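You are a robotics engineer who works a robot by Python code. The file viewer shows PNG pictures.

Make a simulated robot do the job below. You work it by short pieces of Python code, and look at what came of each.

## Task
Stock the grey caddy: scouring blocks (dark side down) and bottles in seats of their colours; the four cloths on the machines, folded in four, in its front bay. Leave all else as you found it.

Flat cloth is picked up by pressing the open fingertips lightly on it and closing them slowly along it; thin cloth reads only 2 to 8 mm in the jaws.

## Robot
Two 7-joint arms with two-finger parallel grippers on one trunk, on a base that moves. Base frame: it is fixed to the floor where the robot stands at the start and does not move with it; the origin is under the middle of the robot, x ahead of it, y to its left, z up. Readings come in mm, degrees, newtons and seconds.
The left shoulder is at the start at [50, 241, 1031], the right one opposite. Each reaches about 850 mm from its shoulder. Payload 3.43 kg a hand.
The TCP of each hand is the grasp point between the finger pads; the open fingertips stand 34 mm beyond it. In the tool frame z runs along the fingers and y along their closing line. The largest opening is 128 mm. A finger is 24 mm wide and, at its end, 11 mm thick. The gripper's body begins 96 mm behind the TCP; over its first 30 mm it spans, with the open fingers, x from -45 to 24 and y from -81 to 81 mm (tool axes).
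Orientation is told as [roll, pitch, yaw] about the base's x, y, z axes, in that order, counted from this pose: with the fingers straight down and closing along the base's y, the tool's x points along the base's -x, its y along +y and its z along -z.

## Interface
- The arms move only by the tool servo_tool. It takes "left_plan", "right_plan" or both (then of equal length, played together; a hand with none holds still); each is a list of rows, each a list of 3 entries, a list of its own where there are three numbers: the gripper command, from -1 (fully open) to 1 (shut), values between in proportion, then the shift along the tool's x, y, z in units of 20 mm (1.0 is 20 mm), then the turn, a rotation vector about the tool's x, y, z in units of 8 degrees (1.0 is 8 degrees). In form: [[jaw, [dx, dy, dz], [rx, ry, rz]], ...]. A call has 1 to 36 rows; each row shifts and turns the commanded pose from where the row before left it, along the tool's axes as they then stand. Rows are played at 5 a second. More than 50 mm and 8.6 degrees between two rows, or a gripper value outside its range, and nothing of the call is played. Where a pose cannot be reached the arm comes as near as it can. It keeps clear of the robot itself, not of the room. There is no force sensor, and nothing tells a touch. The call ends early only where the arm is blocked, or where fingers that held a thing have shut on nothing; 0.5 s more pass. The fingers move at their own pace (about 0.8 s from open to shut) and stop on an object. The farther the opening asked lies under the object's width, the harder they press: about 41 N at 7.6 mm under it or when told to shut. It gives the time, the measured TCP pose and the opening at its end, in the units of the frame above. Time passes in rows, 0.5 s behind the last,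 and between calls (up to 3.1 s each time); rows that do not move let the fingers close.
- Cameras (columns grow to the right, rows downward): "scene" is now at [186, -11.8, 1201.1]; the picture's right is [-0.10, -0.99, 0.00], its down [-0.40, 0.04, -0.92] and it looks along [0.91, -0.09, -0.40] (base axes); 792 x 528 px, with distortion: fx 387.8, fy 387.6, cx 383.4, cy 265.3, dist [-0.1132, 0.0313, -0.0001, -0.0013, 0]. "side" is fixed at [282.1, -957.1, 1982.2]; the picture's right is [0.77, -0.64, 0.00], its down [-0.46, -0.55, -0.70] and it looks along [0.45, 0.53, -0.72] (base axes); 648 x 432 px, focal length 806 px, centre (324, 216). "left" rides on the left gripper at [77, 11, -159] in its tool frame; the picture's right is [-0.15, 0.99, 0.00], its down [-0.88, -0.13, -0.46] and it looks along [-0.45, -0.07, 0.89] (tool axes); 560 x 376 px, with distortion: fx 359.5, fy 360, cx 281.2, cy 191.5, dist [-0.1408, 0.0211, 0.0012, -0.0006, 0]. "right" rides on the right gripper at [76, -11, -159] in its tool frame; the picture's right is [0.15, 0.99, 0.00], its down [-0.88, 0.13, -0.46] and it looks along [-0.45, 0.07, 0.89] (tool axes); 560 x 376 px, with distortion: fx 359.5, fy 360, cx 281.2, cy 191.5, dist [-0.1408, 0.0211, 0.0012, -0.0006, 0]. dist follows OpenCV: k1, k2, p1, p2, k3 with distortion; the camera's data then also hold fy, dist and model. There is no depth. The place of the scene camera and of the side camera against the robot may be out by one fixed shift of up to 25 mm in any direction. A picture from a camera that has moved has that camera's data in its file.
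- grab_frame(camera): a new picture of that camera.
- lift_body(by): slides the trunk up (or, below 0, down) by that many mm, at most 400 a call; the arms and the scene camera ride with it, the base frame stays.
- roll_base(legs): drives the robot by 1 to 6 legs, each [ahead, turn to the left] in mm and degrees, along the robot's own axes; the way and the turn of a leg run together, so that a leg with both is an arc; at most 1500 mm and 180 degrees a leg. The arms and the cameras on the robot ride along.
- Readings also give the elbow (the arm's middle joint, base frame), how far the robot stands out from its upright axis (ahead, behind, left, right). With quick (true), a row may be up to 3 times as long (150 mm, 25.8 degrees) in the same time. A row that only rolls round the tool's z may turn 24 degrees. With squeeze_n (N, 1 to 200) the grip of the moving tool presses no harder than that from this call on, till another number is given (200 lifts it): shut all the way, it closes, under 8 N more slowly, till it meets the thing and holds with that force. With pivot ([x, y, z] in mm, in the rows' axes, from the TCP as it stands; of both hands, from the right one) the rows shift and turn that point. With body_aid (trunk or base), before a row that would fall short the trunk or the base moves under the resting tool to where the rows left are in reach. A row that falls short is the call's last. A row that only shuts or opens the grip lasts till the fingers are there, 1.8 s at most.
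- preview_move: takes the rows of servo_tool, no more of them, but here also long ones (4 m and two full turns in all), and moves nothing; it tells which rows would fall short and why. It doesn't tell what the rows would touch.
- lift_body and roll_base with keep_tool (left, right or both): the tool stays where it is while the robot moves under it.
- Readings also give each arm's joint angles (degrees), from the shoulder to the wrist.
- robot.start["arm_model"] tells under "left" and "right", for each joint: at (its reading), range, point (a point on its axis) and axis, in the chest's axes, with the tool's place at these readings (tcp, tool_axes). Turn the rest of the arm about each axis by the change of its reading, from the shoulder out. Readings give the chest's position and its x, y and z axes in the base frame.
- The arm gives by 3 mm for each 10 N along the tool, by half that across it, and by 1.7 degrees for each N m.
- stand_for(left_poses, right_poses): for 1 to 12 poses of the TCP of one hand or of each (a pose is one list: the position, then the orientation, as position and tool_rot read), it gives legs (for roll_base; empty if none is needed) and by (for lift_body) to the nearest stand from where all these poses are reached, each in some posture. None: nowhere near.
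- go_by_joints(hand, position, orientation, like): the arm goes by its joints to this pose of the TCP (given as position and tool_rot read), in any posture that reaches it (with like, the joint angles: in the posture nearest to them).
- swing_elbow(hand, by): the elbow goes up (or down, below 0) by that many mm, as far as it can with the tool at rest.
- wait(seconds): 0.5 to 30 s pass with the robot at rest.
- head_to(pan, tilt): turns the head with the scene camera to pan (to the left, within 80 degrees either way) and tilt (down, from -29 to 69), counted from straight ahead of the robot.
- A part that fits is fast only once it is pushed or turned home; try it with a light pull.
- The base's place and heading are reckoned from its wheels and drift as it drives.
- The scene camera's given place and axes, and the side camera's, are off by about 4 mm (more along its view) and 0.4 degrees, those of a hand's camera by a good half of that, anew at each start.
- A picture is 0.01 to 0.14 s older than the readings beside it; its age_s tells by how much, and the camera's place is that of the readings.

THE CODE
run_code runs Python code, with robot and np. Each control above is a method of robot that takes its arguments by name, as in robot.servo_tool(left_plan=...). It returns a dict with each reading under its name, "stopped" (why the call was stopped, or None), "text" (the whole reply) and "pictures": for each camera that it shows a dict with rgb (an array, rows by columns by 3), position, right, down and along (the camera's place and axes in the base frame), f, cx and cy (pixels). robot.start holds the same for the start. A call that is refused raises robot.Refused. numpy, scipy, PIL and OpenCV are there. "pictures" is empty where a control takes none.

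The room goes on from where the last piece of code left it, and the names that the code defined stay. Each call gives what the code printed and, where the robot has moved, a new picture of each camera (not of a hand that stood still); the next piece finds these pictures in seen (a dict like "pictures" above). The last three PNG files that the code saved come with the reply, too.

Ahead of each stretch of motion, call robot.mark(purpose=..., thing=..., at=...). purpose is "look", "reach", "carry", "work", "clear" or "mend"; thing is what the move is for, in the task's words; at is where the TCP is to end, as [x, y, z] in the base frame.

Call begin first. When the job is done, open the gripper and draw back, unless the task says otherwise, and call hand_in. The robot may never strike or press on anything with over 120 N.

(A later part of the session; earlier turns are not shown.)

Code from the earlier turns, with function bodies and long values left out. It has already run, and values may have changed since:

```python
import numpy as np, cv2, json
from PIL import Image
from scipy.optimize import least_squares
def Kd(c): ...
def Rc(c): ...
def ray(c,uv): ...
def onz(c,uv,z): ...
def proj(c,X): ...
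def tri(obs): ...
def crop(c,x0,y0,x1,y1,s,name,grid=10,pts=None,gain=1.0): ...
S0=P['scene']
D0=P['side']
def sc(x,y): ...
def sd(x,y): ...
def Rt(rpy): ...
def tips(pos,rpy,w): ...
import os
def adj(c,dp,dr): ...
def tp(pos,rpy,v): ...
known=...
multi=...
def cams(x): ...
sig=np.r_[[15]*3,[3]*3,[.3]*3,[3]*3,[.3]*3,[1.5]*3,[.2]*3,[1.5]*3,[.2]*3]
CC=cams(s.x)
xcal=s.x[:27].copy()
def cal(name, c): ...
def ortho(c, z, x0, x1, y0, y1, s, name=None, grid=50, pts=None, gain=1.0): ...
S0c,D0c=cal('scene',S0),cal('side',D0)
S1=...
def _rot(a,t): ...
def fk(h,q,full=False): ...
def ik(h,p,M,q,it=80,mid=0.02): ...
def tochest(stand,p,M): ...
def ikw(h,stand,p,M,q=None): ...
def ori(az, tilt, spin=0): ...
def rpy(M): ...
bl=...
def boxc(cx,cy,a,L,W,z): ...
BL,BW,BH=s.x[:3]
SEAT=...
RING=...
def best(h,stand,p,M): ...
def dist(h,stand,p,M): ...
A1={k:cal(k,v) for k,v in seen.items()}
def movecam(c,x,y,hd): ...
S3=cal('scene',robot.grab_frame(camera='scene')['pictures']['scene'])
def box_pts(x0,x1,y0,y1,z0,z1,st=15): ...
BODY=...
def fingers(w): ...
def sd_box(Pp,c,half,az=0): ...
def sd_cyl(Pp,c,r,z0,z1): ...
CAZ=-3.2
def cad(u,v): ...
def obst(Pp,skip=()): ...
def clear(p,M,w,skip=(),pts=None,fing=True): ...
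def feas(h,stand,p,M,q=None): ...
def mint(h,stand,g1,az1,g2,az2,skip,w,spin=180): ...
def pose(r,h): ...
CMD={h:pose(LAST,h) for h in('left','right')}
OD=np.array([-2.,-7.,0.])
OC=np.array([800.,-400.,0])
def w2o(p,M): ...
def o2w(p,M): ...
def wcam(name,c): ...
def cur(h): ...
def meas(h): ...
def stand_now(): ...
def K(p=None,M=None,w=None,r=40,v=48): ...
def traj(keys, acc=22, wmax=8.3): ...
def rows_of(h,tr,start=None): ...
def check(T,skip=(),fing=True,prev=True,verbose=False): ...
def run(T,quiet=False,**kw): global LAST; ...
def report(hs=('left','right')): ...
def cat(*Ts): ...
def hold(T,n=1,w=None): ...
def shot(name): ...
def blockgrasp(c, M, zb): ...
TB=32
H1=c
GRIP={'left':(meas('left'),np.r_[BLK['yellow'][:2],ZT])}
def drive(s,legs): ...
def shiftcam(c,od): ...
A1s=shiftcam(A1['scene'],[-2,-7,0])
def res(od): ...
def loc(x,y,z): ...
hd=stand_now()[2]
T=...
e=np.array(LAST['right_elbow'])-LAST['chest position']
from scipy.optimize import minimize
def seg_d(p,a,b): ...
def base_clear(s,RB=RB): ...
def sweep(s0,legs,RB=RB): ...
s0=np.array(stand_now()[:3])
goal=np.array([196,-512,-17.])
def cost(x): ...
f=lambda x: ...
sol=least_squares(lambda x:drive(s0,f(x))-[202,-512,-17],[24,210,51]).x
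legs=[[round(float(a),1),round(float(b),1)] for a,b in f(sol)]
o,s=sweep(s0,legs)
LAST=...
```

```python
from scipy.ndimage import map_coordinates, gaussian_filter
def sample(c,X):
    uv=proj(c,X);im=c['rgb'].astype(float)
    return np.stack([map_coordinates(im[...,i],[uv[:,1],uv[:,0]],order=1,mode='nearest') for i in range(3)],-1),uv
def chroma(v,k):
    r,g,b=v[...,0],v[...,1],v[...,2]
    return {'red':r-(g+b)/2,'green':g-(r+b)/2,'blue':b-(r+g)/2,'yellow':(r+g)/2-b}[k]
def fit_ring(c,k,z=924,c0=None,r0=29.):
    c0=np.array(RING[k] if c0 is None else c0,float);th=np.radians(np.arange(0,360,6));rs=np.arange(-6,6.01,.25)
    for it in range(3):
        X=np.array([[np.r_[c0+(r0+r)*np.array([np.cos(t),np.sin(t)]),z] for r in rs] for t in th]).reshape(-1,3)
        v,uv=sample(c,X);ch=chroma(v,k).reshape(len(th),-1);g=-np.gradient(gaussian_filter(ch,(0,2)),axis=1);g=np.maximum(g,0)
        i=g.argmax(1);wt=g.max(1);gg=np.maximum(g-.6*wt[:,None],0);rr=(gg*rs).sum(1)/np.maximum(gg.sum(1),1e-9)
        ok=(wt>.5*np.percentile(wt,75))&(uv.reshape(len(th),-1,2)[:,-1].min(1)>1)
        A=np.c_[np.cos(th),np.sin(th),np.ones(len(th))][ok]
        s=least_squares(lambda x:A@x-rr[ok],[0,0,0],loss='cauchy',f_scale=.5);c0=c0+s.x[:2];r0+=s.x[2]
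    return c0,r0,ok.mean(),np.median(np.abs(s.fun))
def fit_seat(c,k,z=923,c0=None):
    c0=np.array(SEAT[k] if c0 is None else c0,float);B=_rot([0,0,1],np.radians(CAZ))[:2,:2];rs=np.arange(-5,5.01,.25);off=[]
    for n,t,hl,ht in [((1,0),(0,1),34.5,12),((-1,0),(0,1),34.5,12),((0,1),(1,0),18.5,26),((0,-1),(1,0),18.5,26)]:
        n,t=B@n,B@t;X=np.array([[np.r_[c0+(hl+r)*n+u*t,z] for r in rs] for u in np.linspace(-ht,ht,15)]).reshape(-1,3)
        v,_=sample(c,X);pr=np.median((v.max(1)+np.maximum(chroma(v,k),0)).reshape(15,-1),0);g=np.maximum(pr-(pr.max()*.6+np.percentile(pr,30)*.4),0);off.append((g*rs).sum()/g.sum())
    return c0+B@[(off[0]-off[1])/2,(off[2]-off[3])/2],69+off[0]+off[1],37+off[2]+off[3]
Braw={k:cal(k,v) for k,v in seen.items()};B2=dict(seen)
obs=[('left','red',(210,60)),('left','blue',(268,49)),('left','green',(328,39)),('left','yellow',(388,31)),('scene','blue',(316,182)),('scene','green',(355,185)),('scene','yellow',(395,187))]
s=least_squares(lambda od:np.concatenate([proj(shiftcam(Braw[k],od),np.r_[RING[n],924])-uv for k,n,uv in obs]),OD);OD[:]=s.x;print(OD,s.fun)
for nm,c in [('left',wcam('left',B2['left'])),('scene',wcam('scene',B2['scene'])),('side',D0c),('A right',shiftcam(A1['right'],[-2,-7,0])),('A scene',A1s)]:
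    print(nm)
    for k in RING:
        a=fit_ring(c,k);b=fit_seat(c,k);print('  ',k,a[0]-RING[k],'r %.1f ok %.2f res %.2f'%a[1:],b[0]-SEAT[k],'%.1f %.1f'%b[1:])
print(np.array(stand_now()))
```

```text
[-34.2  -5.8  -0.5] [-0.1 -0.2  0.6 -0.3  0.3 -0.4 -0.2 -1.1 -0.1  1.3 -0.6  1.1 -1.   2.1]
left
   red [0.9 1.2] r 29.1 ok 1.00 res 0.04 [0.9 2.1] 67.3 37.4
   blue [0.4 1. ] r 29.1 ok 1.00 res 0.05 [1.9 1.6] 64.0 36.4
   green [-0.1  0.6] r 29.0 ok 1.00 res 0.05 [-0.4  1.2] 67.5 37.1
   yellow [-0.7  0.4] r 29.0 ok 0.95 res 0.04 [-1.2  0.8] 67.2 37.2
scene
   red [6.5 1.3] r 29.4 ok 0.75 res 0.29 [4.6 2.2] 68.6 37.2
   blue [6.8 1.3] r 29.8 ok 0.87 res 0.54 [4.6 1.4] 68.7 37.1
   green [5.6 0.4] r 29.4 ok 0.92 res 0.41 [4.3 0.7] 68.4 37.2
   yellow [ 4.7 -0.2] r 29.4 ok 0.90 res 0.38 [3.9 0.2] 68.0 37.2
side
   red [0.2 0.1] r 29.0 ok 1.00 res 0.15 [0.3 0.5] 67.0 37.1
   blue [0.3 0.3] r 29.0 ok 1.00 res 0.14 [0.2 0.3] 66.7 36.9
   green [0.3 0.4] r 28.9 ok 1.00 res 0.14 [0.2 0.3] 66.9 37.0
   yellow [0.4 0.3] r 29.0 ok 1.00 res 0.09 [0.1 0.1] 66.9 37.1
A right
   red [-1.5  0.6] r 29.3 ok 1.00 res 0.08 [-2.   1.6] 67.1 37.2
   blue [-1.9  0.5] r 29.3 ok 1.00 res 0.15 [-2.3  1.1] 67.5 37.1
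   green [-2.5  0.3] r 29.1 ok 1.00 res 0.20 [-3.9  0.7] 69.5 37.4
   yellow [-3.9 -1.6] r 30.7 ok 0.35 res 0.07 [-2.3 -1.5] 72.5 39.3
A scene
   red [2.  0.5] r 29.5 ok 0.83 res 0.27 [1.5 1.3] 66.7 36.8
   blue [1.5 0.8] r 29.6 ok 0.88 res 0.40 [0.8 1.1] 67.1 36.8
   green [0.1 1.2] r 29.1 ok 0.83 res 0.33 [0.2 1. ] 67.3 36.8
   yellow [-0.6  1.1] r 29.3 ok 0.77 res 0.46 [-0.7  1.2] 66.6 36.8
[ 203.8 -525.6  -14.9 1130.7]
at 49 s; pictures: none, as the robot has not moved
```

```python
def cmask(im,k):
    v=im.astype(float);return chroma(v,k)/(v.max(-1)+12)
def corner(c,k,p,d,z=855.5,rad=16):
    s=4;im=ortho(c,z,p[0]-rad,p[0]+rad,p[1]-rad,p[1]+rad,s,grid=0);m=gaussian_filter(chroma(im.astype(float),k),1.5)
    lo,hi=np.percentile(m,20),np.percentile(m,92)
    if hi-lo<18:return None
    ii,jj=np.nonzero(m>(lo+hi)/2);X=p[0]+rad-(ii+.5)/s;Y=p[1]+rad-(jj+.5)/s;e=X*d[0]+Y*d[1];t=e>e.max()-1.0
    return np.array([X[t].mean(),Y[t].mean(),z])
def uncal(name,c,od):
    # back from world-corrected camera to the raw one
    c2=dict(c);B=_rot([0,0,1],np.radians(od[2]));c2['position']=B@(np.array(c['position'])-OC)+OC+[od[0],od[1],0]
    for k in('right','down','along'):c2[k]=B@np.array(c[k])
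    x=xcal.copy();xcal[:]=-x;r=cal(name,c2);xcal[:]=x;return r
odA=[-2,-7,0]
VIEWS=[('side',D0,None,D0c),('scene',S0,'0',S0c),('scene',uncal('scene',S1,[0,0,0]),'0',S1),
 ('scene',uncal('scene',A1['scene'],[0,0,0]),'A',A1s),('scene',uncal('scene',S3,[0,0,0]),'A',shiftcam(S3,odA)),
 ('right',uncal('right',A1['right'],[0,0,0]),'A',shiftcam(A1['right'],odA)),('left',uncal('left',A1['left'],[0,0,0]),'A',shiftcam(A1['left'],odA)),('left',uncal('left',H1,odA),'A',H1),
 ('scene',B2['scene'],'B',wcam('scene',B2['scene'])),('left',B2['left'],'B',wcam('left',B2['left'])),('right',B2['right'],'B',wcam('right',B2['right']))]
COR={'yFL':('yellow',(661,96),(-1,1)),'yFR':('yellow',(639,-225),(-1,-1)),'yBL':('yellow',(983,70),(1,1)),'yBR':('yellow',(962,-251),(1,-1)),
'bFL':('blue',(623,-568),(-1,1)),'bFR':('blue',(603,-885),(-1,-1)),'bBL':('blue',(947,-591),(1,1)),'bBR':('blue',(925,-912),(1,-1))}
use={0:['yFL','yBL','bBL']+['R*','S*'],1:['yFL','yFR','yBL','yBR'],2:['yFR','yBR','bFR'],3:['yFL','yFR','yBL','yBR','R*','S*'],4:['yFL','yFR','yBL','yBR','S*'],
5:['yFL','yFR','yBR','Rred','Rblue','Rgreen','Sred','Sblue'],6:['yFL','yFR','yBL','yBR'],7:['yBL'],8:['bFL','bFR','bBL','Rblue','Rgreen','Ryellow','S*'],9:['yBR','bBL','R*','Sred','Sgreen','Syellow'],10:['bFL','bFR']}
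OBS=[]
for i,l in use.items():
    c=VIEWS[i][3];l=sum([[n[0]+k for k in RING] if n[1]=='*' else [n] for n in l],[])
    for n in l:
        if n in COR:X=corner(c,*COR[n],rad=20);sg=.8
        elif n[0]=='R':X=np.r_[fit_ring(c,n[1:])[0],924];sg=.35
        else:X=np.r_[fit_seat(c,n[1:])[0],923];sg=.5
        if X is not None:OBS.append((i,n,proj(c,X),sg))
names=sorted({o[1] for o in OBS if o[1] in COR})
def calx(x,name,c):
    sv=xcal.copy();xcal[:]=x[:27];r=cal(name,c);xcal[:]=sv;return r
def unpack(x):
    od={'0':x[27:30],'A':x[30:33],'B':x[33:36]};cx,cy,ca,zr,zs,du,pit,zc=x[36:44];Bc=_rot([0,0,1],np.radians(ca))[:2,:2];L={}
    for j,k in enumerate(['red','blue','green','yellow']):
        L['R'+k]=np.r_[np.array([cx,cy])+Bc@[0,(1.5-j)*pit],zr];L['S'+k]=np.r_[np.array([cx,cy])+Bc@[-du,(1.5-j)*pit],zr-zs]
    for j,n in enumerate(names):L[n]=np.r_[x[44+2*j:46+2*j],zc]
    return od,L
nb=44+2*len(names)
def resBA(x):
    od,L=unpack(x);Cs=[calx(x,n,c) if s_ is None else shiftcam(calx(x,n,c),od[s_]) for n,c,s_,_ in VIEWS]
    r=[x[:27]/sig,x[27:30]/[.05,.05,.01],[(x[40]-1)/1.]]
    for i,n,uv,sg in OBS:r.append((proj(Cs[i],L[n])-uv)/sg)
    C=cams(x)
    for k,X,uv in known:r.append((proj(C[k],X)-uv)/2.)
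    for m,X in zip(multi[3:6]+multi[16:],x[nb:].reshape(-1,3)):
        for k,uv in m:r.append((proj(C[k],X)-uv)/1.)
    return np.concatenate(r)
Xm=np.array([tri([(CC[k],uv) for k,uv in m])[0] for m in multi[3:6]+multi[16:]])
x0=np.r_[xcal,0,0,0,odA,OD,895,-417.4,-3.2,924,1,75.5,62,855.5,np.array([COR[n][1] for n in names]).ravel(),Xm.ravel()]
sb=least_squares(resBA,x0,loss='soft_l1',x_scale='jac',max_nfev=40)
np.set_printoptions(precision=2)
print(sb.x[:36].reshape(-1,3));print(sb.x[36:44]);od,LL=unpack(sb.x);print(LL);print(sb.x[nb:].reshape(-1,3)[:3])
rr=sb.fun[31:31+2*len(OBS)].reshape(-1,2);print([(o[0],o[1],r_.round(1).tolist()) for o,r_ in zip(OBS,rr) if np.abs(r_).max()>1.5],np.sqrt((rr**2).mean()))
np.set_printoptions(precision=1)
```

```text
[[ -0.31  -3.73 -15.87]
 [  4.02   0.17  -1.96]
 [ -0.11   0.24  -0.16]
 [  1.97  -1.46   0.12]
 [ -0.33  -0.21  -0.2 ]
 [  0.13  -0.83  -1.08]
 [ -0.09  -0.02   0.03]
 [ -0.05  -0.3   -1.53]
 [ -0.03   0.09   0.14]
 [  0.     0.     0.  ]
 [ -5.08  -4.12  -0.32]
 [-32.31  -3.79  -0.78]]
[ 894.2  -419.22   -3.24  924.27    1.12   75.65   62.21  854.47]
{'Rred': array([ 899.48, -326.05,  924.27]), 'Sred': array([ 823.96, -321.77,  923.16]), 'Rblue': array([ 895.96, -388.16,  924.27]), 'Sblue': array([ 820.44, -383.89,  923.16]), 'Rgreen': array([ 892.45, -450.28,  924.27]), 'Sgreen': array([ 816.92, -446.  ,  923.16]), 'Ryellow': array([ 888.93, -512.39,  924.27]), 'Syellow': array([ 813.4 , -508.11,  923.16]), 'bBL': array([ 944.21, -594.41,  854.47]), 'bFL': array([ 623.18, -568.08,  854.47]), 'bFR': array([ 604.46, -890.14,  854.47]), 'yBL': array([982.05,  65.56, 854.47]), 'yBR': array([ 960.74, -253.7 ,  854.47]), 'yFL': array([660.58,  92.87, 854.47]), 'yFR': array([ 640.72, -226.97,  854.47])}
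[[ 698.31  141.9   987.57]
 [1011.7   -60.79  988.13]
 [1029.42 -252.92  988.12]]
[(6, 'yFR', [1.9, 0.1]), (6, 'yBL', [-21.6, -7.4])] 1.9469212668334108
at 49 s; pictures: none, as the robot has not moved
```

```python
xcal[:]=sb.x[:27];OD[:]=od['B'];ODA=od['A'].copy()
D0c=cal('side',D0);ZT=852.
for k in RING:RING[k]=LL['R'+k][:2];SEAT[k]=LL['S'+k][:2]
def cad(u,v): return np.array([758.6,-411.])+_rot([0,0,1],np.radians(CAZ))[:2,:2]@[u,v]
def resb(x):
    L,W,H=x[:3];r=[]
    for i,(k,b) in enumerate(bl.items()):
        cx,cy,a=x[3+3*i:6+3*i];r.append((proj(D0c,boxc(cx,cy,a,L,W,ZT+H))-b['top']).ravel());B=proj(D0c,boxc(cx,cy,a,L,W,ZT))
        for j,uv in b['bot'].items(): r.append(B[j]-uv)
    return np.concatenate(r)
s=least_squares(resb,[58,30,42,830,165,55,945,110,-3,1000,-510,42,1010,-630,-3]);BLK={k:s.x[3+3*i:6+3*i] for i,k in enumerate(bl)};print(BLK,s.x[:3])
BOT={k:v[:2] for k,v in zip(['green','yellow','blue','red'],onz(D0c,[(104.7,149),(307.6,133.7),(384.8,184.3),(415.5,210.3)],987.5))};print(BOT)
STATE={'blk':{k:np.r_[v[:2],ZT,v[2]] for k,v in BLK.items() if k!='yellow'},'bot':{k:np.r_[v,ZT] for k,v in BOT.items()}}
def fit_top(c,k,x0,z,sides=(0,1,2,3),L=58.,W=28.5):
    # silhouette fit of a block's top face at height z -> centre, angle, length, width
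    x=np.array(x0,float);rs=np.arange(-6,6.01,.25)
    for it in range(3):
        B=_rot([0,0,1],np.radians(x[2]))[:2,:2];off=[];sl=[]
        for n,t,hl,ht in [((1,0),(0,1),L/2,8),((-1,0),(0,-1),L/2,8),((0,1),(-1,0),W/2,23),((0,-1),(1,0),W/2,23)]:
            n,t=B@n,B@t;us=np.linspace(-ht,ht,17);X=np.array([[np.r_[x[:2]+(hl+r)*n+u*t,z] for r in rs] for u in us]).reshape(-1,3)
            v,_=sample(c,X);ch=(chroma(v,k)/(v.max(1)+25)).reshape(17,-1);g=np.maximum(-np.gradient(gaussian_filter(ch,(0,2)),axis=1),0);gg=np.maximum(g-.6*g.max(1)[:,None],0);rr=(gg*rs).sum(1)/np.maximum(gg.sum(1),1e-9)
            f=least_squares(lambda a:a[0]+a[1]*us-rr,[0,0],loss='cauchy',f_scale=.4).x;off.append(f[0]);sl.append(-np.degrees(f[1]))
        x[:2]+=B@[off[0] if 1 not in sides else (off[0]-off[1])/2,(off[2]-off[3])/2];x[2]+=(sl[2]+sl[3])/2
    return x,L+off[0]+off[1],W+off[2]+off[3]
(pg,Mg),cg=GRIP['left'];rel=Mg.T@(cg-pg);rel[1]=0;print('block underside centre in tool',rel)
c=wcam('left',B2['left']);p,M=meas('left');bc=p+M@rel;az=np.degrees(np.arctan2(M[1,2],M[0,2]))
print('expected',bc,az,'seen',fit_top(c,'yellow',np.r_[bc[:2],az],bc[2]+BH-2,sides=(0,2,3)))
Ms=ori(CAZ,TB,180);ZS=901.
pl=np.r_[SEAT['yellow'],ZS]-Ms@rel
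T=traj({'left':[K(pl+[-12,15,75],Ms,r=60),K(pl+[0,0,31],Ms,v=30)],'right':[K([560,-740,1120]),K([555,-790,1120])]})
check(T)
```

```text
{'blue': array([824.6, 160.5,  51.6]), 'yellow': array([946.4, 106.5,  -3.8]), 'green': array([ 990.4, -509.8,   53.6]), 'red': array([1011.2, -635.6,   -4.1])} [58.9 28.6 40.9]
{'green': array([698.1, 142.7]), 'yellow': array([1011.2,  -60.8]), 'blue': array([1028.8, -253.2]), 'red': array([1025.3, -333.3])}
block underside centre in tool [-18.3   0.   60. ]
expected [ 752.7 -387.3 1034.2] -4.496386574522463 seen (array([ 755.2, -385.4,   -4.7]), np.float64(61.755363177107775), np.float64(29.490592907814566))
left 6 rows; clearance (33.4, 'caddyback', 5) ik err 0.0 q end [ 116.   35. -111.  103. -103.   73.   82.] min elbow 103
right 6 rows; clearance (89.3, 'arm-rwall', 5) ik err 0.0 q end [ 139.   35. -113.   98.  -50.   93.  -49.] min elbow 90
every row is in reach
at 49 s; pictures: scene, side
```

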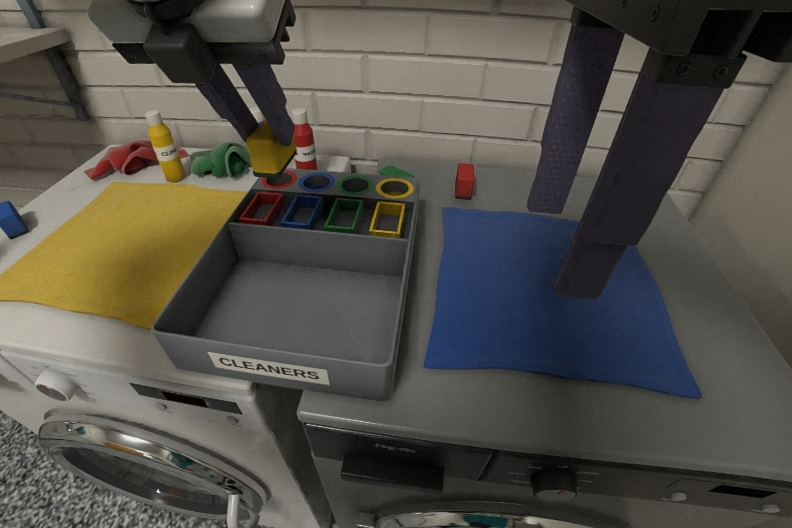

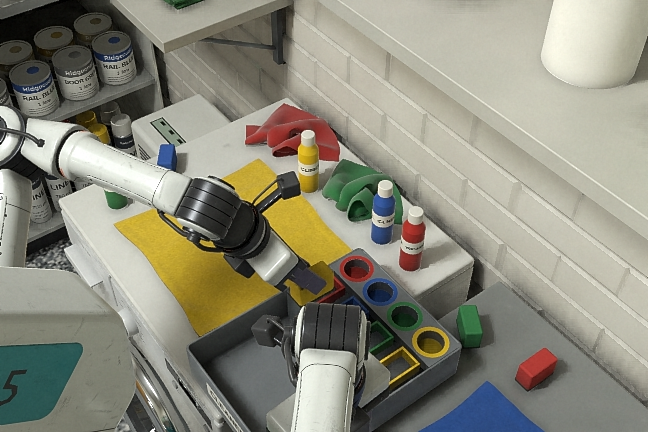

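```python
rel=rel+M.T@np.array([2.3,1.9,0]);RELY=1.9
pl=np.r_[SEAT['yellow'],ZS]-Ms@rel
T=traj({'left':[K(pl+[-12,15,75],Ms,r=60),K(pl+[0,0,31],Ms,v=30)],'right':[K([565,-750,1120]),K([565,-790,1120])]})
robot.mark(purpose='carry',thing='yellow scouring block',at=w2o(pl,Ms)[0].tolist())
run(T)
def seatcheck(k,rel,h='left',az=None,sides=(0,2,3),name='a.png'):
    c=shot(h);p,M=meas(h);bc=p+M@rel
    x,L,W=fit_top(c,k,np.r_[bc[:2],CAZ],bc[2]+BH-2,sides=sides)
    print('block expected',bc,'seen',x,'L,W %.1f %.1f'%(L,W),'seat',SEAT[k])
    for kk in RING:
        uv=proj(c,np.r_[RING[kk],924])
        if 25<uv[0]<535 and 25<uv[1]<270:
            a=fit_ring(c,kk);print('  ring',kk,a[0]-RING[kk],'r %.1f ok %.2f res %.2f'%a[1:])
    sx,sy=SEAT[k]
    a=ortho(c,923,sx-60,sx+110,sy-60,sy+60,4,grid=10,pts=boxc(sx,sy,CAZ,67.3,37,0))
    b=ortho(c,bc[2]+BH-2,sx-60,sx+110,sy-60,sy+60,4,grid=10,pts=boxc(sx,sy,CAZ,58,29,0))
    Image.fromarray(np.hstack([a,b])).save(name);return x
x=seatcheck('yellow',rel)
```

```text
left at [ 794.4 -509.2  992.5] err [-0.4 -0.1 -0.1] rot err [ 0.1  0.1 -0.3] w 29.2 q [ 124.   31. -123.  103.  -97.   64.   83.] elbow [544.0, -231.0, 1278.0] chest z 1131.3 t 50.3
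right at [ 564.3 -790.7 1119.3] err [-0.7 -0.7 -0.7] rot err [0. 0. 0.] w 71.0 q [ 145.   31. -122.   96.  -45.   88.  -54.] elbow [276.0, -957.0, 1349.0] chest z 1131.3 t 50.3
block expected [ 812.9 -508.2  931.9] seen [ 812.9 -508.3   -3. ] L,W 62.7 29.7 seat [ 813.4 -508.1]
  ring red [-0.   1.2] r 29.1 ok 1.00 res 0.03
  ring blue [0. 1.] r 29.1 ok 1.00 res 0.03
  ring green [0.  0.7] r 29.1 ok 1.00 res 0.04
  ring yellow [0.1 0.5] r 29.1 ok 0.95 res 0.04
at 50 s; pictures: scene, right, left, side, a.png
```

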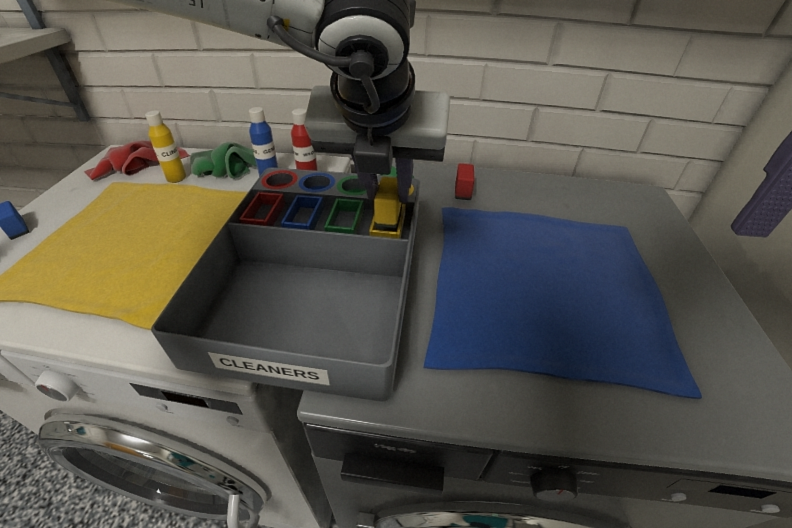

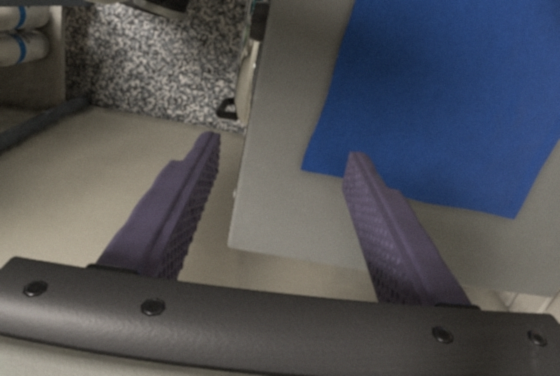

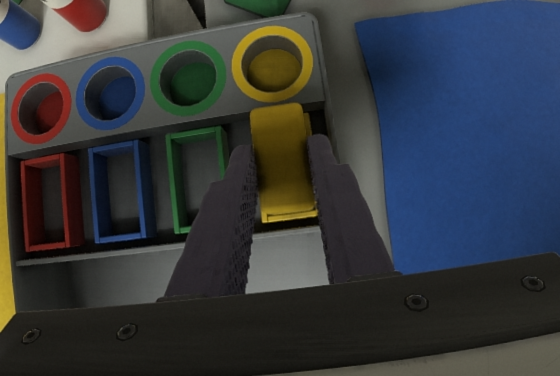

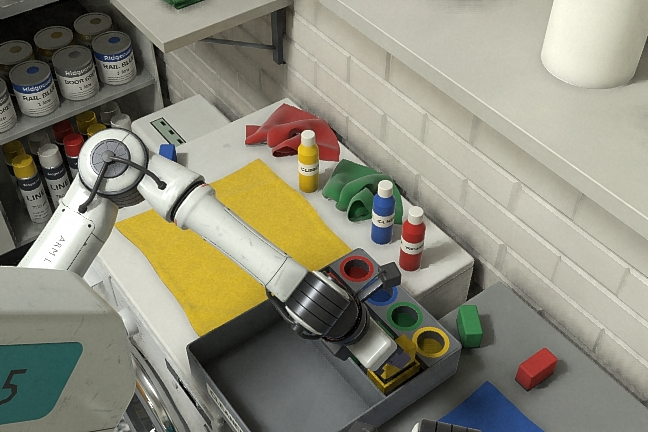

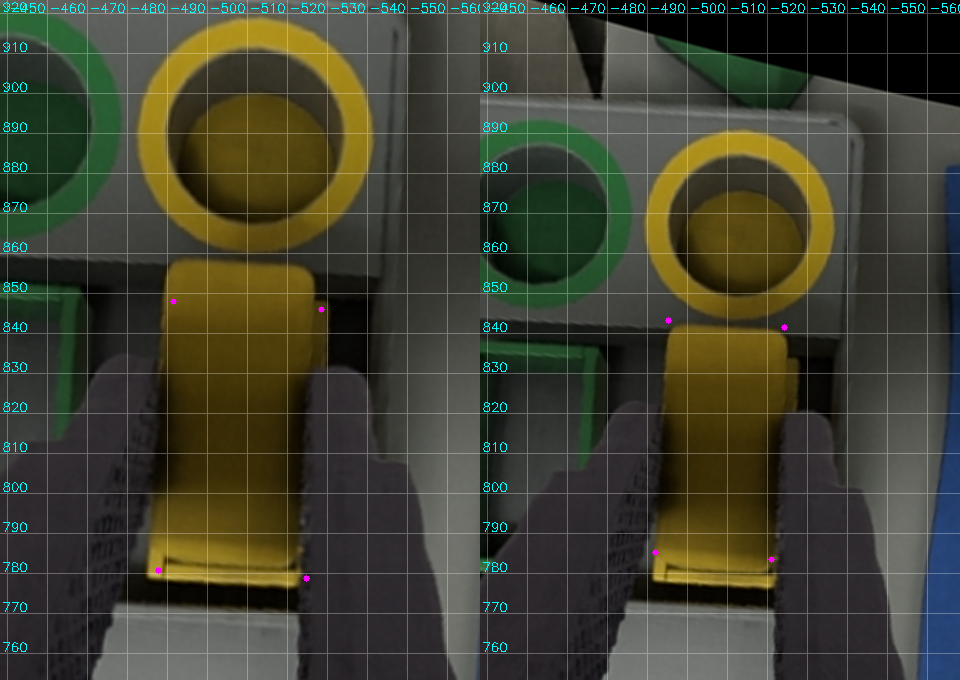

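```python
T=traj({'left':[K(pl+[0.3,0.7,0.5],Ms,v=12)]});run(T)
c=shot('left');p,M=meas('left');bc=p+M@rel
print(bc,fit_top(c,'yellow',np.r_[bc[:2],CAZ],bc[2]+BH-2,sides=(0,2,3)))
st_=stand_now();print(np.array(st_));q=np.array(LAST['left_joint angles'])
for t in(24,28,32,36):
    M=ori(BLK['green'][2]-90,t,180);g=blockgrasp(BLK['green'],M,ZT);f,qq,pts=feas('left',st_,g,M,q)
    M2=ori(CAZ-90,t,180);g2=blockgrasp(SEAT['green'],M2,ZS);f2,qq2,pts2=feas('left',st_,g2,M2,q)
    print('green',t,f,round(dist('left',st_,g,M)),clear(g,M,72,('blkgreen',),pts),qq.round(),f2,qq2.round())
for da in(0,-6):
  for t in(44,48,52,56):
    M=ori(BLK['red'][2]+da,t,180);g=blockgrasp(BLK['red'],M,ZT);f,qq,pts=feas('left',st_,g,M,q)
    print('red',da,t,f,round(dist('left',st_,g,M)),clear(g,M,50,('blkred','blkgreen'),pts),qq.round())
```

```text
left at [ 797.2 -509.8  970.2] err [ 2.1 -1.3  8.1] rot err [-0.2 -0.9 -0.3] w 29.5 q [ 122.   31. -124.  104. -101.   62.   87.] elbow [550.0, -233.0, 1267.0] chest z 1131.4 t 51.4
[ 816.7 -509.1  909.9] (array([ 817.5, -508.9,   -4.6]), np.float64(58.64001016694616), np.float64(31.3604492718923))
[ 202.  -531.   -14.6 1131.4]
green 24 True 607 (np.float64(10.6), 'caddyback') [ 90.  12. -89.  21. -85.  67. -14.] True [ 105.   46. -107.   73.  -58.   74.  -57.]
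green 28 True 592 (np.float64(8.5), 'caddyback') [  93.   20. -104.   36.  -74.   57.   -7.] True [ 104.   48. -106.   73.  -55.   72.  -60.]
green 32 True 578 (np.float64(6.5), 'caddyback') [  94.   25. -105.   46.  -77.   51.   -3.] True [ 102.   50. -105.   73.  -53.   71.  -62.]
green 36 True 564 (np.float64(4.7), 'caddyback') [  94.   29. -106.   53.  -79.   45.    1.] True [ 101.   52. -104.   73.  -50.   70.  -66.]
red 0 44 True 605 (np.float64(24.6), 'caddyback') [  87.   -5. -101.   24. -115.   52.   53.]
red 0 48 True 595 (np.float64(16.5), 'caddyback') [  91.   -2. -114.   34. -114.   48.   66.]
red 0 52 True 586 (np.float64(8.0), 'caddyback') [  91.    0. -116.   41. -122.   47.   75.]
red 0 56 True 579 (np.float64(-0.7), 'caddyback') [  91.    2. -118.   45. -130.   47.   84.]
red -6 44 True 597 (np.float64(24.6), 'caddyback') [  91.   -0. -110.   32. -105.   47.   51.]
red -6 48 True 586 (np.float64(16.5), 'caddyback') [  91.    3. -113.   40. -114.   44.   62.]
red -6 52 True 577 (np.float64(8.0), 'caddyback') [  92.    5. -115.   46. -122.   43.   72.]
red -6 56 True 569 (np.float64(-0.7), 'caddyback') [  92.    6. -117.   50. -131.   43.   81.]
at 51 s; pictures: scene, left, side
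```

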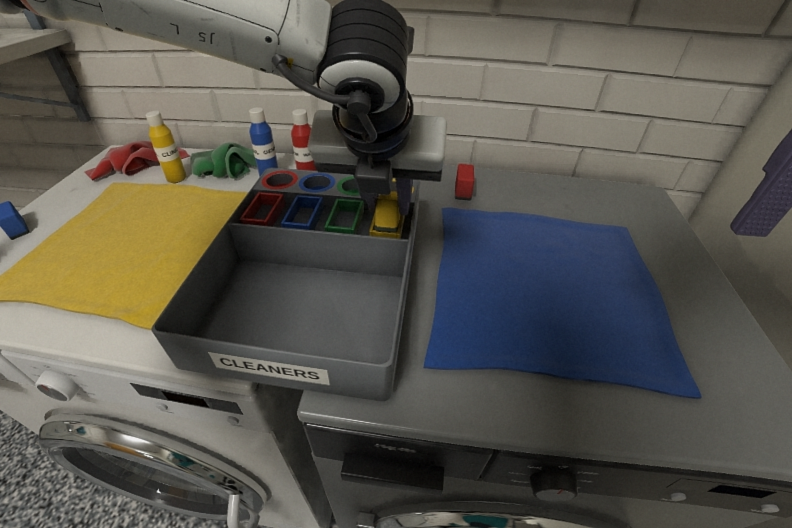

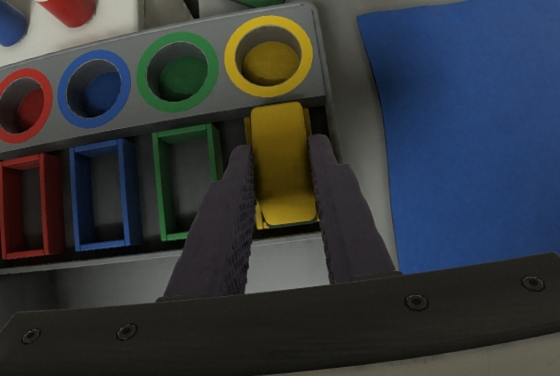

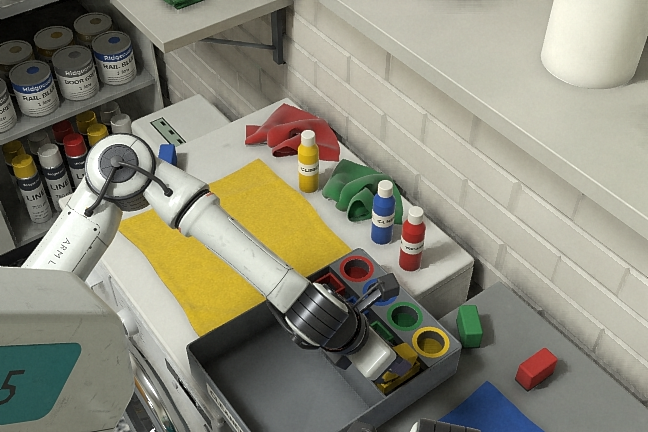

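```python
def tile(ims,name,ncol=2):
    h=max(i.shape[0] for i in ims);w=max(i.shape[1] for i in ims);ims=[np.pad(i,((0,h-i.shape[0]),(0,w-i.shape[1]),(0,0))) for i in ims]
    while len(ims)%ncol:ims.append(np.zeros_like(ims[0]))
    Image.fromarray(np.vstack([np.hstack(ims[i:i+ncol]) for i in range(0,len(ims),ncol)])).save(name)
def cr(c,box,s,**kw):
    crop(c,*box,s,'/tmp/t.png',**kw);return np.array(Image.open('/tmp/t.png'))
tile([cr(seen['scene'],(355,180,425,250),8,gain=1.5),cr(seen['side'],(355,330,435,400),8,gain=1.3),cr(seen['left'],(215,90,355,240),4,gain=1.5,grid=20),cr(B2['left'],(215,90,355,240),4,gain=1.5,grid=20)],'a.png')
```

```text
at 51 s; pictures: t.png, a.png
```

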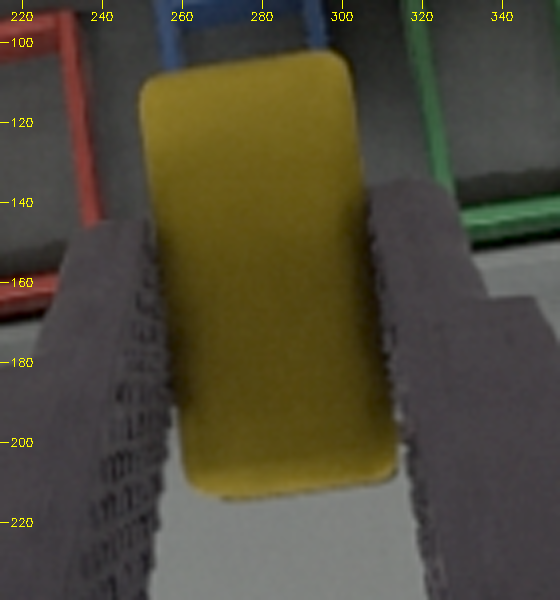

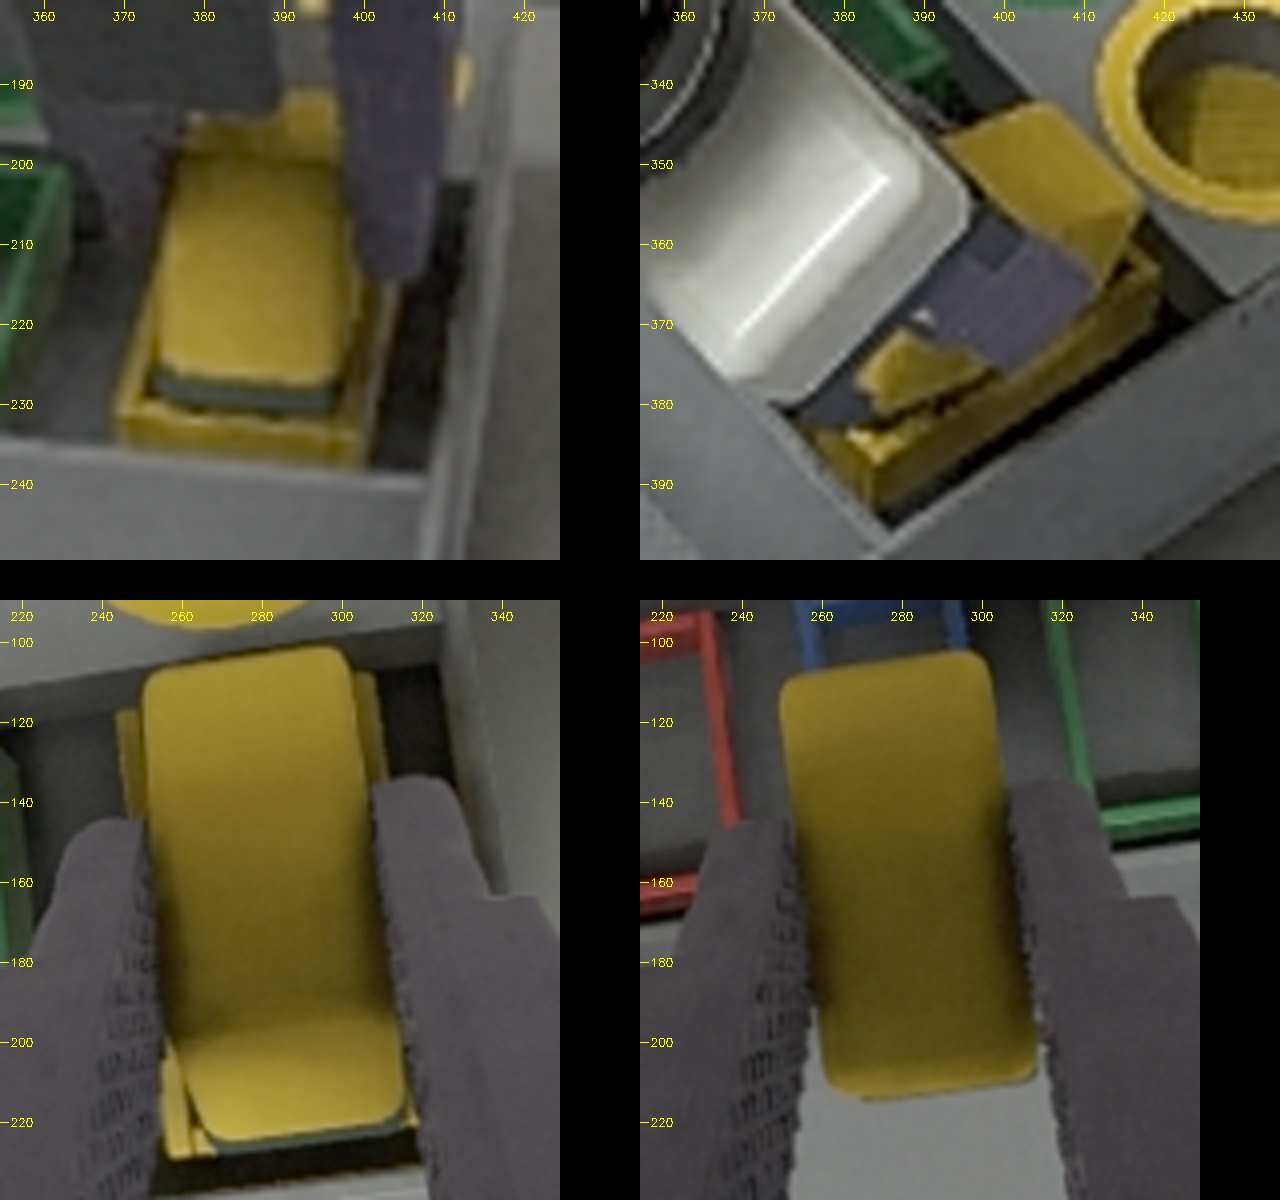

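```python
cl,cs,cd=wcam('left',seen['left']),wcam('scene',seen['scene']),wcam('side',seen['side'])
def bpts(x,L=60,W=29.3,H=41):
    Mb=_rot([0,0,1],np.radians(CAZ))@_rot([0,1,0],np.radians(x[3]));f=lambda a,b,c:np.array(x[:3])+Mb@[a,b,c]
    return dict(fartop=f(L/2-1,0,H-1),neartop=f(-L/2+1,0,H-1),nearbot=f(-L/2,0,0),ftr=f(L/2-1.3,-W/2+1.3,H-1.3),ftl=f(L/2-1.3,W/2-1.3,H-1.3),nbr=f(-L/2+.5,-W/2+.5,0))
ob=[(cl,'fartop',(275.5,102.8),1),(cl,'neartop',(284.5,196),.3),(cl,'nearbot',(289,225.5),1),(cs,'nearbot',(385,231),.5),(cd,'ftr',(417.3,354.5),.7),(cd,'ftl',(406,342.3),.7),(cd,'nbr',(384,382.5),.7)]
s=least_squares(lambda x:np.concatenate([(proj(c,bpts(x)[n])-uv)*w for c,n,uv,w in ob]),[810,-508,915,15]);print(s.x,s.fun.reshape(-1,2),bpts(s.x))
p,M=meas('left');Mb=_rot([0,0,1],np.radians(CAZ))@_rot([0,1,0],np.radians(s.x[3]))
rel2=M.T@(s.x[:3]-p);Mrel=M.T@Mb;print(rel,rel2)
Mn=_rot([0,0,1],np.radians(CAZ))@Mrel.T;print('tilt for level',np.degrees(np.arccos(-Mn[2,2])),'finger low above underside',((fingers(29)-rel2)@Mn.T)[:,2].min(), 'finger low now',(fingers(29)@M.T+p)[:,2].min())
```

```text
[ 805.3 -508.3  918.7   21.4] [[-1.5  1. ]
 [-0.3 -0.8]
 [ 2.3 -1. ]
 [-0.4 -0.8]
 [-0.2 -0.8]
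 [-0.4 -0.5]
 [-1.5  0.2]] {'fartop': array([ 846.8, -510.7,  945.4]), 'neartop': array([ 792.9, -507.6,  966.6]), 'nearbot': array([ 777.4, -506.8,  929.7]), 'ftr': array([ 845.7, -524. ,  945.2]), 'ftl': array([ 847.2, -497.3,  945.2]), 'nbr': array([ 777.1, -520.9,  929.5])}
[-16.4  -2.1  61.2] [-21.2  -2.1  47.6]
tilt for level 54.283765483920455 finger low above underside 15.384430441898683 finger low now 935.0602692081304
at 51 s; pictures: none, as the robot has not moved
```

```python
Mb=_rot([0,0,1],np.radians(CAZ))@_rot([0,1,0],np.radians(21.7));rel2=M.T@(np.array([806.2,-508.3,914.3])-p);Mrel=M.T@Mb
Mn=_rot([0,0,1],np.radians(CAZ))@Mrel.T
pl=np.r_[SEAT['yellow']+[1.0,.5],ZS]-Mn@rel2
CMD['left']=CMD['left']
T=traj({'left':[K(p+[0,0,12],M,r=8,v=20),K(pl+[0,0,29],Mn,v=35)]});check(T,prev=False)
print('finger low above underside',((fingers(29)-rel2)@Mn.T)[:,2].min())
robot.mark(purpose='mend',thing='yellow scouring block',at=w2o(pl,Mn)[0].tolist())
run(T)
def boxedges(c,ctr,Mb,box,s,L=60,W=29.3,H=41,seat=None,gain=1.4):
    im=cr(c,box,s,gain=gain,grid=0).copy()
    def ln(a,b,col):
        uv=(proj(c,np.array([a,b]))-box[:2]+.5)*s;cv2.line(im,tuple(uv[0].round().astype(int)),tuple(uv[1].round().astype(int)),col,1,cv2.LINE_AA)
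    V=[np.array(ctr)+Mb@[a*L/2,b*W/2,z] for z in(0,H) for a,b in[(-1,1),(-1,-1),(1,-1),(1,1)]]
    for i in range(4):ln(V[i],V[(i+1)%4],(255,0,255));ln(V[4+i],V[4+(i+1)%4],(255,0,255));ln(V[i],V[i+4],(255,0,255))
    if seat:
        Q=boxc(*SEAT[seat],CAZ,64,34,923.2)
        for i in range(4):ln(Q[i],Q[(i+1)%4],(0,255,255))
    return im
def look3(ctr,Mb,k,h='left'):
    ims=[]
    for nm,hw,s in((h,75,4),('scene',37,8),('side',37,8)):
        c=shot(nm);u=proj(c,np.array(ctr)+[0,0,15]).astype(int);u=np.clip(u,hw,np.array(c['rgb'].shape[1::-1])-hw);ims.append(boxedges(c,ctr,Mb,(u[0]-hw,u[1]-hw,u[0]+hw,u[1]+hw),s,seat=k))
    tile(ims,'a.png',3)
def cr(c,box,s,**kw):
    crop(c,*box,s,'t.png',**kw);a=np.array(Image.open('t.png'));os.remove('t.png');return a
p,M=meas('left');print(p+M@rel2);look3(p+M@rel2,M@Mrel,'yellow')
```

```text
left 6 rows; clearance (16.1, 'caddyback', 0) ik err 0.0 q end [ 113.   35. -118.  120. -137.   78.  108.] min elbow 104
finger low above underside 19.155750016535574
left at [ 785.2 -508.2  978.5] err [-0.2 -0.3 -0.1] rot err [ 0.1 -0.  -0.2] w 29.2 q [ 120.   31. -127.  121. -135.   72.  114.] elbow [554.0, -232.0, 1259.0] chest z 1131.7 t 52.8
[ 814.2 -507.9  929.9]
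at 53 s; pictures: scene, left, side, a.png
```

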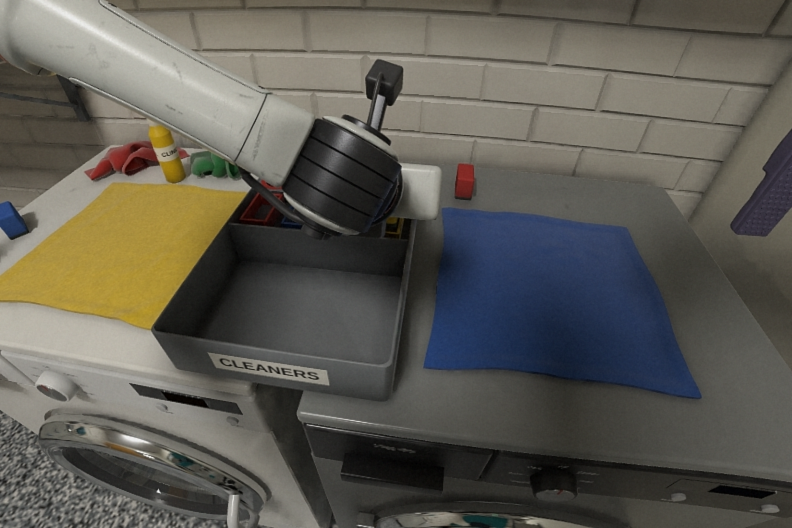

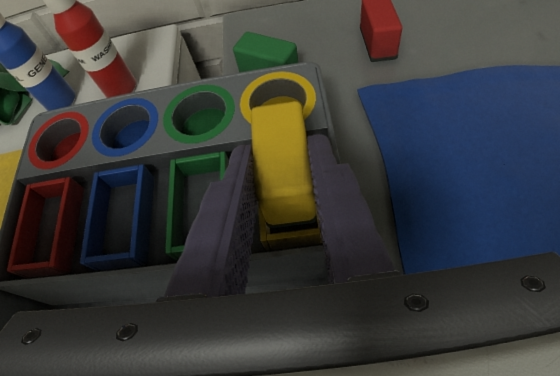

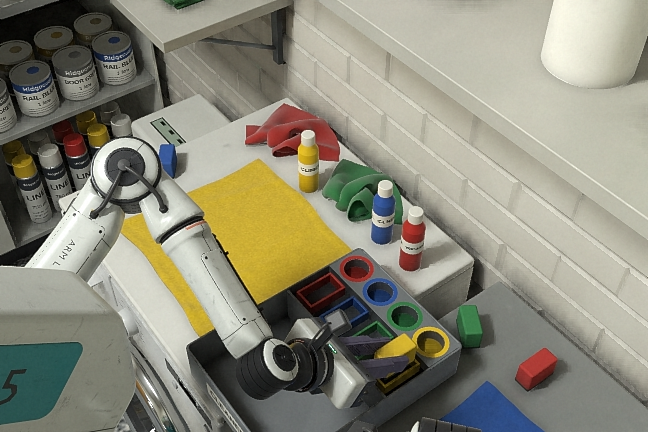

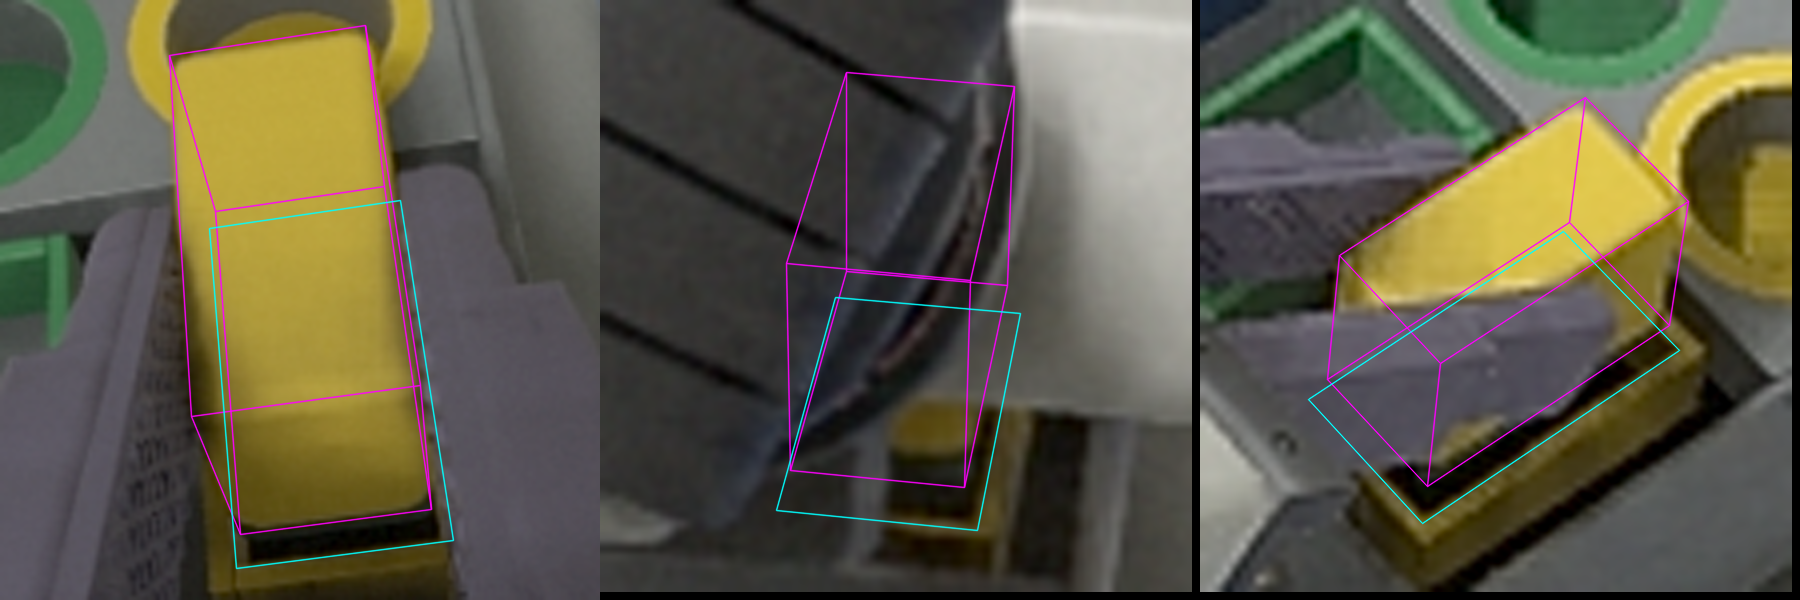

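```python
c=cl;sx,sy=SEAT['green']
a=ortho(c,923.2,sx-45,sx+45,sy-30,sy+95,7,grid=10,gain=1.5,pts=np.vstack([boxc(*SEAT['green'],CAZ,64,34,0),boxc(*SEAT['blue'],CAZ,64,34,0)]))
c2=shot('left');sx,sy=SEAT['yellow']
b=ortho(c2,923.2,sx-45,sx+45,sy-30,sy+95,7,grid=10,gain=1.5,pts=np.vstack([boxc(*SEAT['green'],CAZ,64,34,0),boxc(*SEAT['yellow'],CAZ,64,34,0)]))
tile([a,b],'a.png')
for kk in ('red','blue','green'):print(kk,fit_ring(c,kk)[0]-RING[kk],fit_ring(c2,kk)[0]-RING[kk])
```

```text
red [-0.1  1.2] [-0.6  1.1]
blue [-0.1  1. ] [-0.4  1.1]
green [-0.1  0.7] [-0.2  0.9]
at 53 s; pictures: a.png
```

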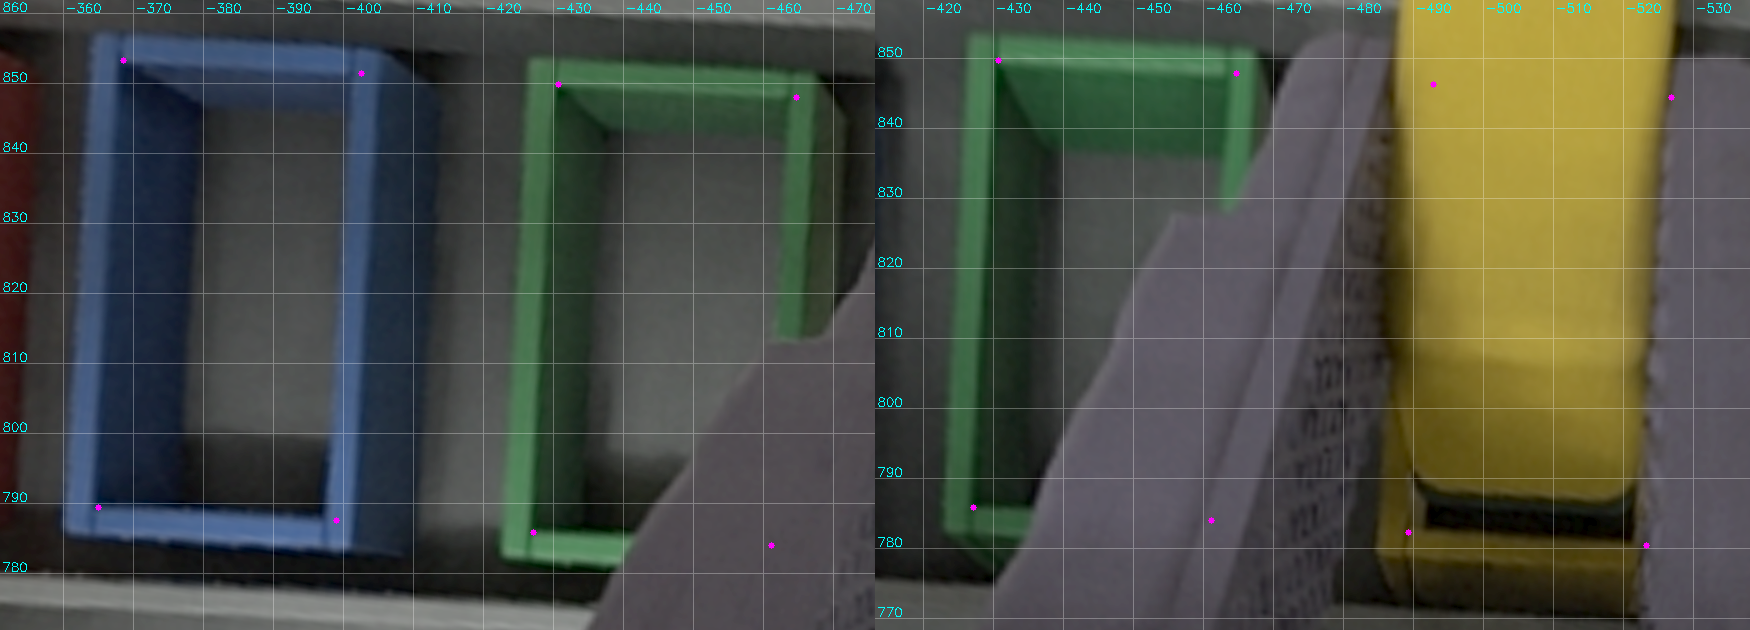

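```python
BL=60.
for k in SEAT:SEAT[k]=SEAT[k]+[-0.1,0.8];RING[k]=RING[k]+[-0.1,0.8]
pc,Mc=cur('left')
T=traj({'left':[K(pc+[1.4,1.2,-3],r=3,v=8),K(pc+[1.4,1.2,-24.5],v=10)]})
robot.mark(purpose='carry',thing='yellow scouring block',at=w2o(pc+[1.4,1.2,-24.5],Mc)[0].tolist())
run(T);p,M=meas('left');print(p+M@rel2);look3(p+M@rel2,M@Mrel,'yellow')
```

```text
left at [ 786.9 -506.9  954.2] err [ 0.1 -0.1  0.1] rot err [ 0.2  0.1 -0.1] w 29.2 q [ 116.   30. -128.  120. -139.   73.  116.] elbow [562.0, -236.0, 1243.0] chest z 1131.7 t 53.7
[ 815.8 -506.5  905.5]
at 54 s; pictures: scene, left, side, a.png
```

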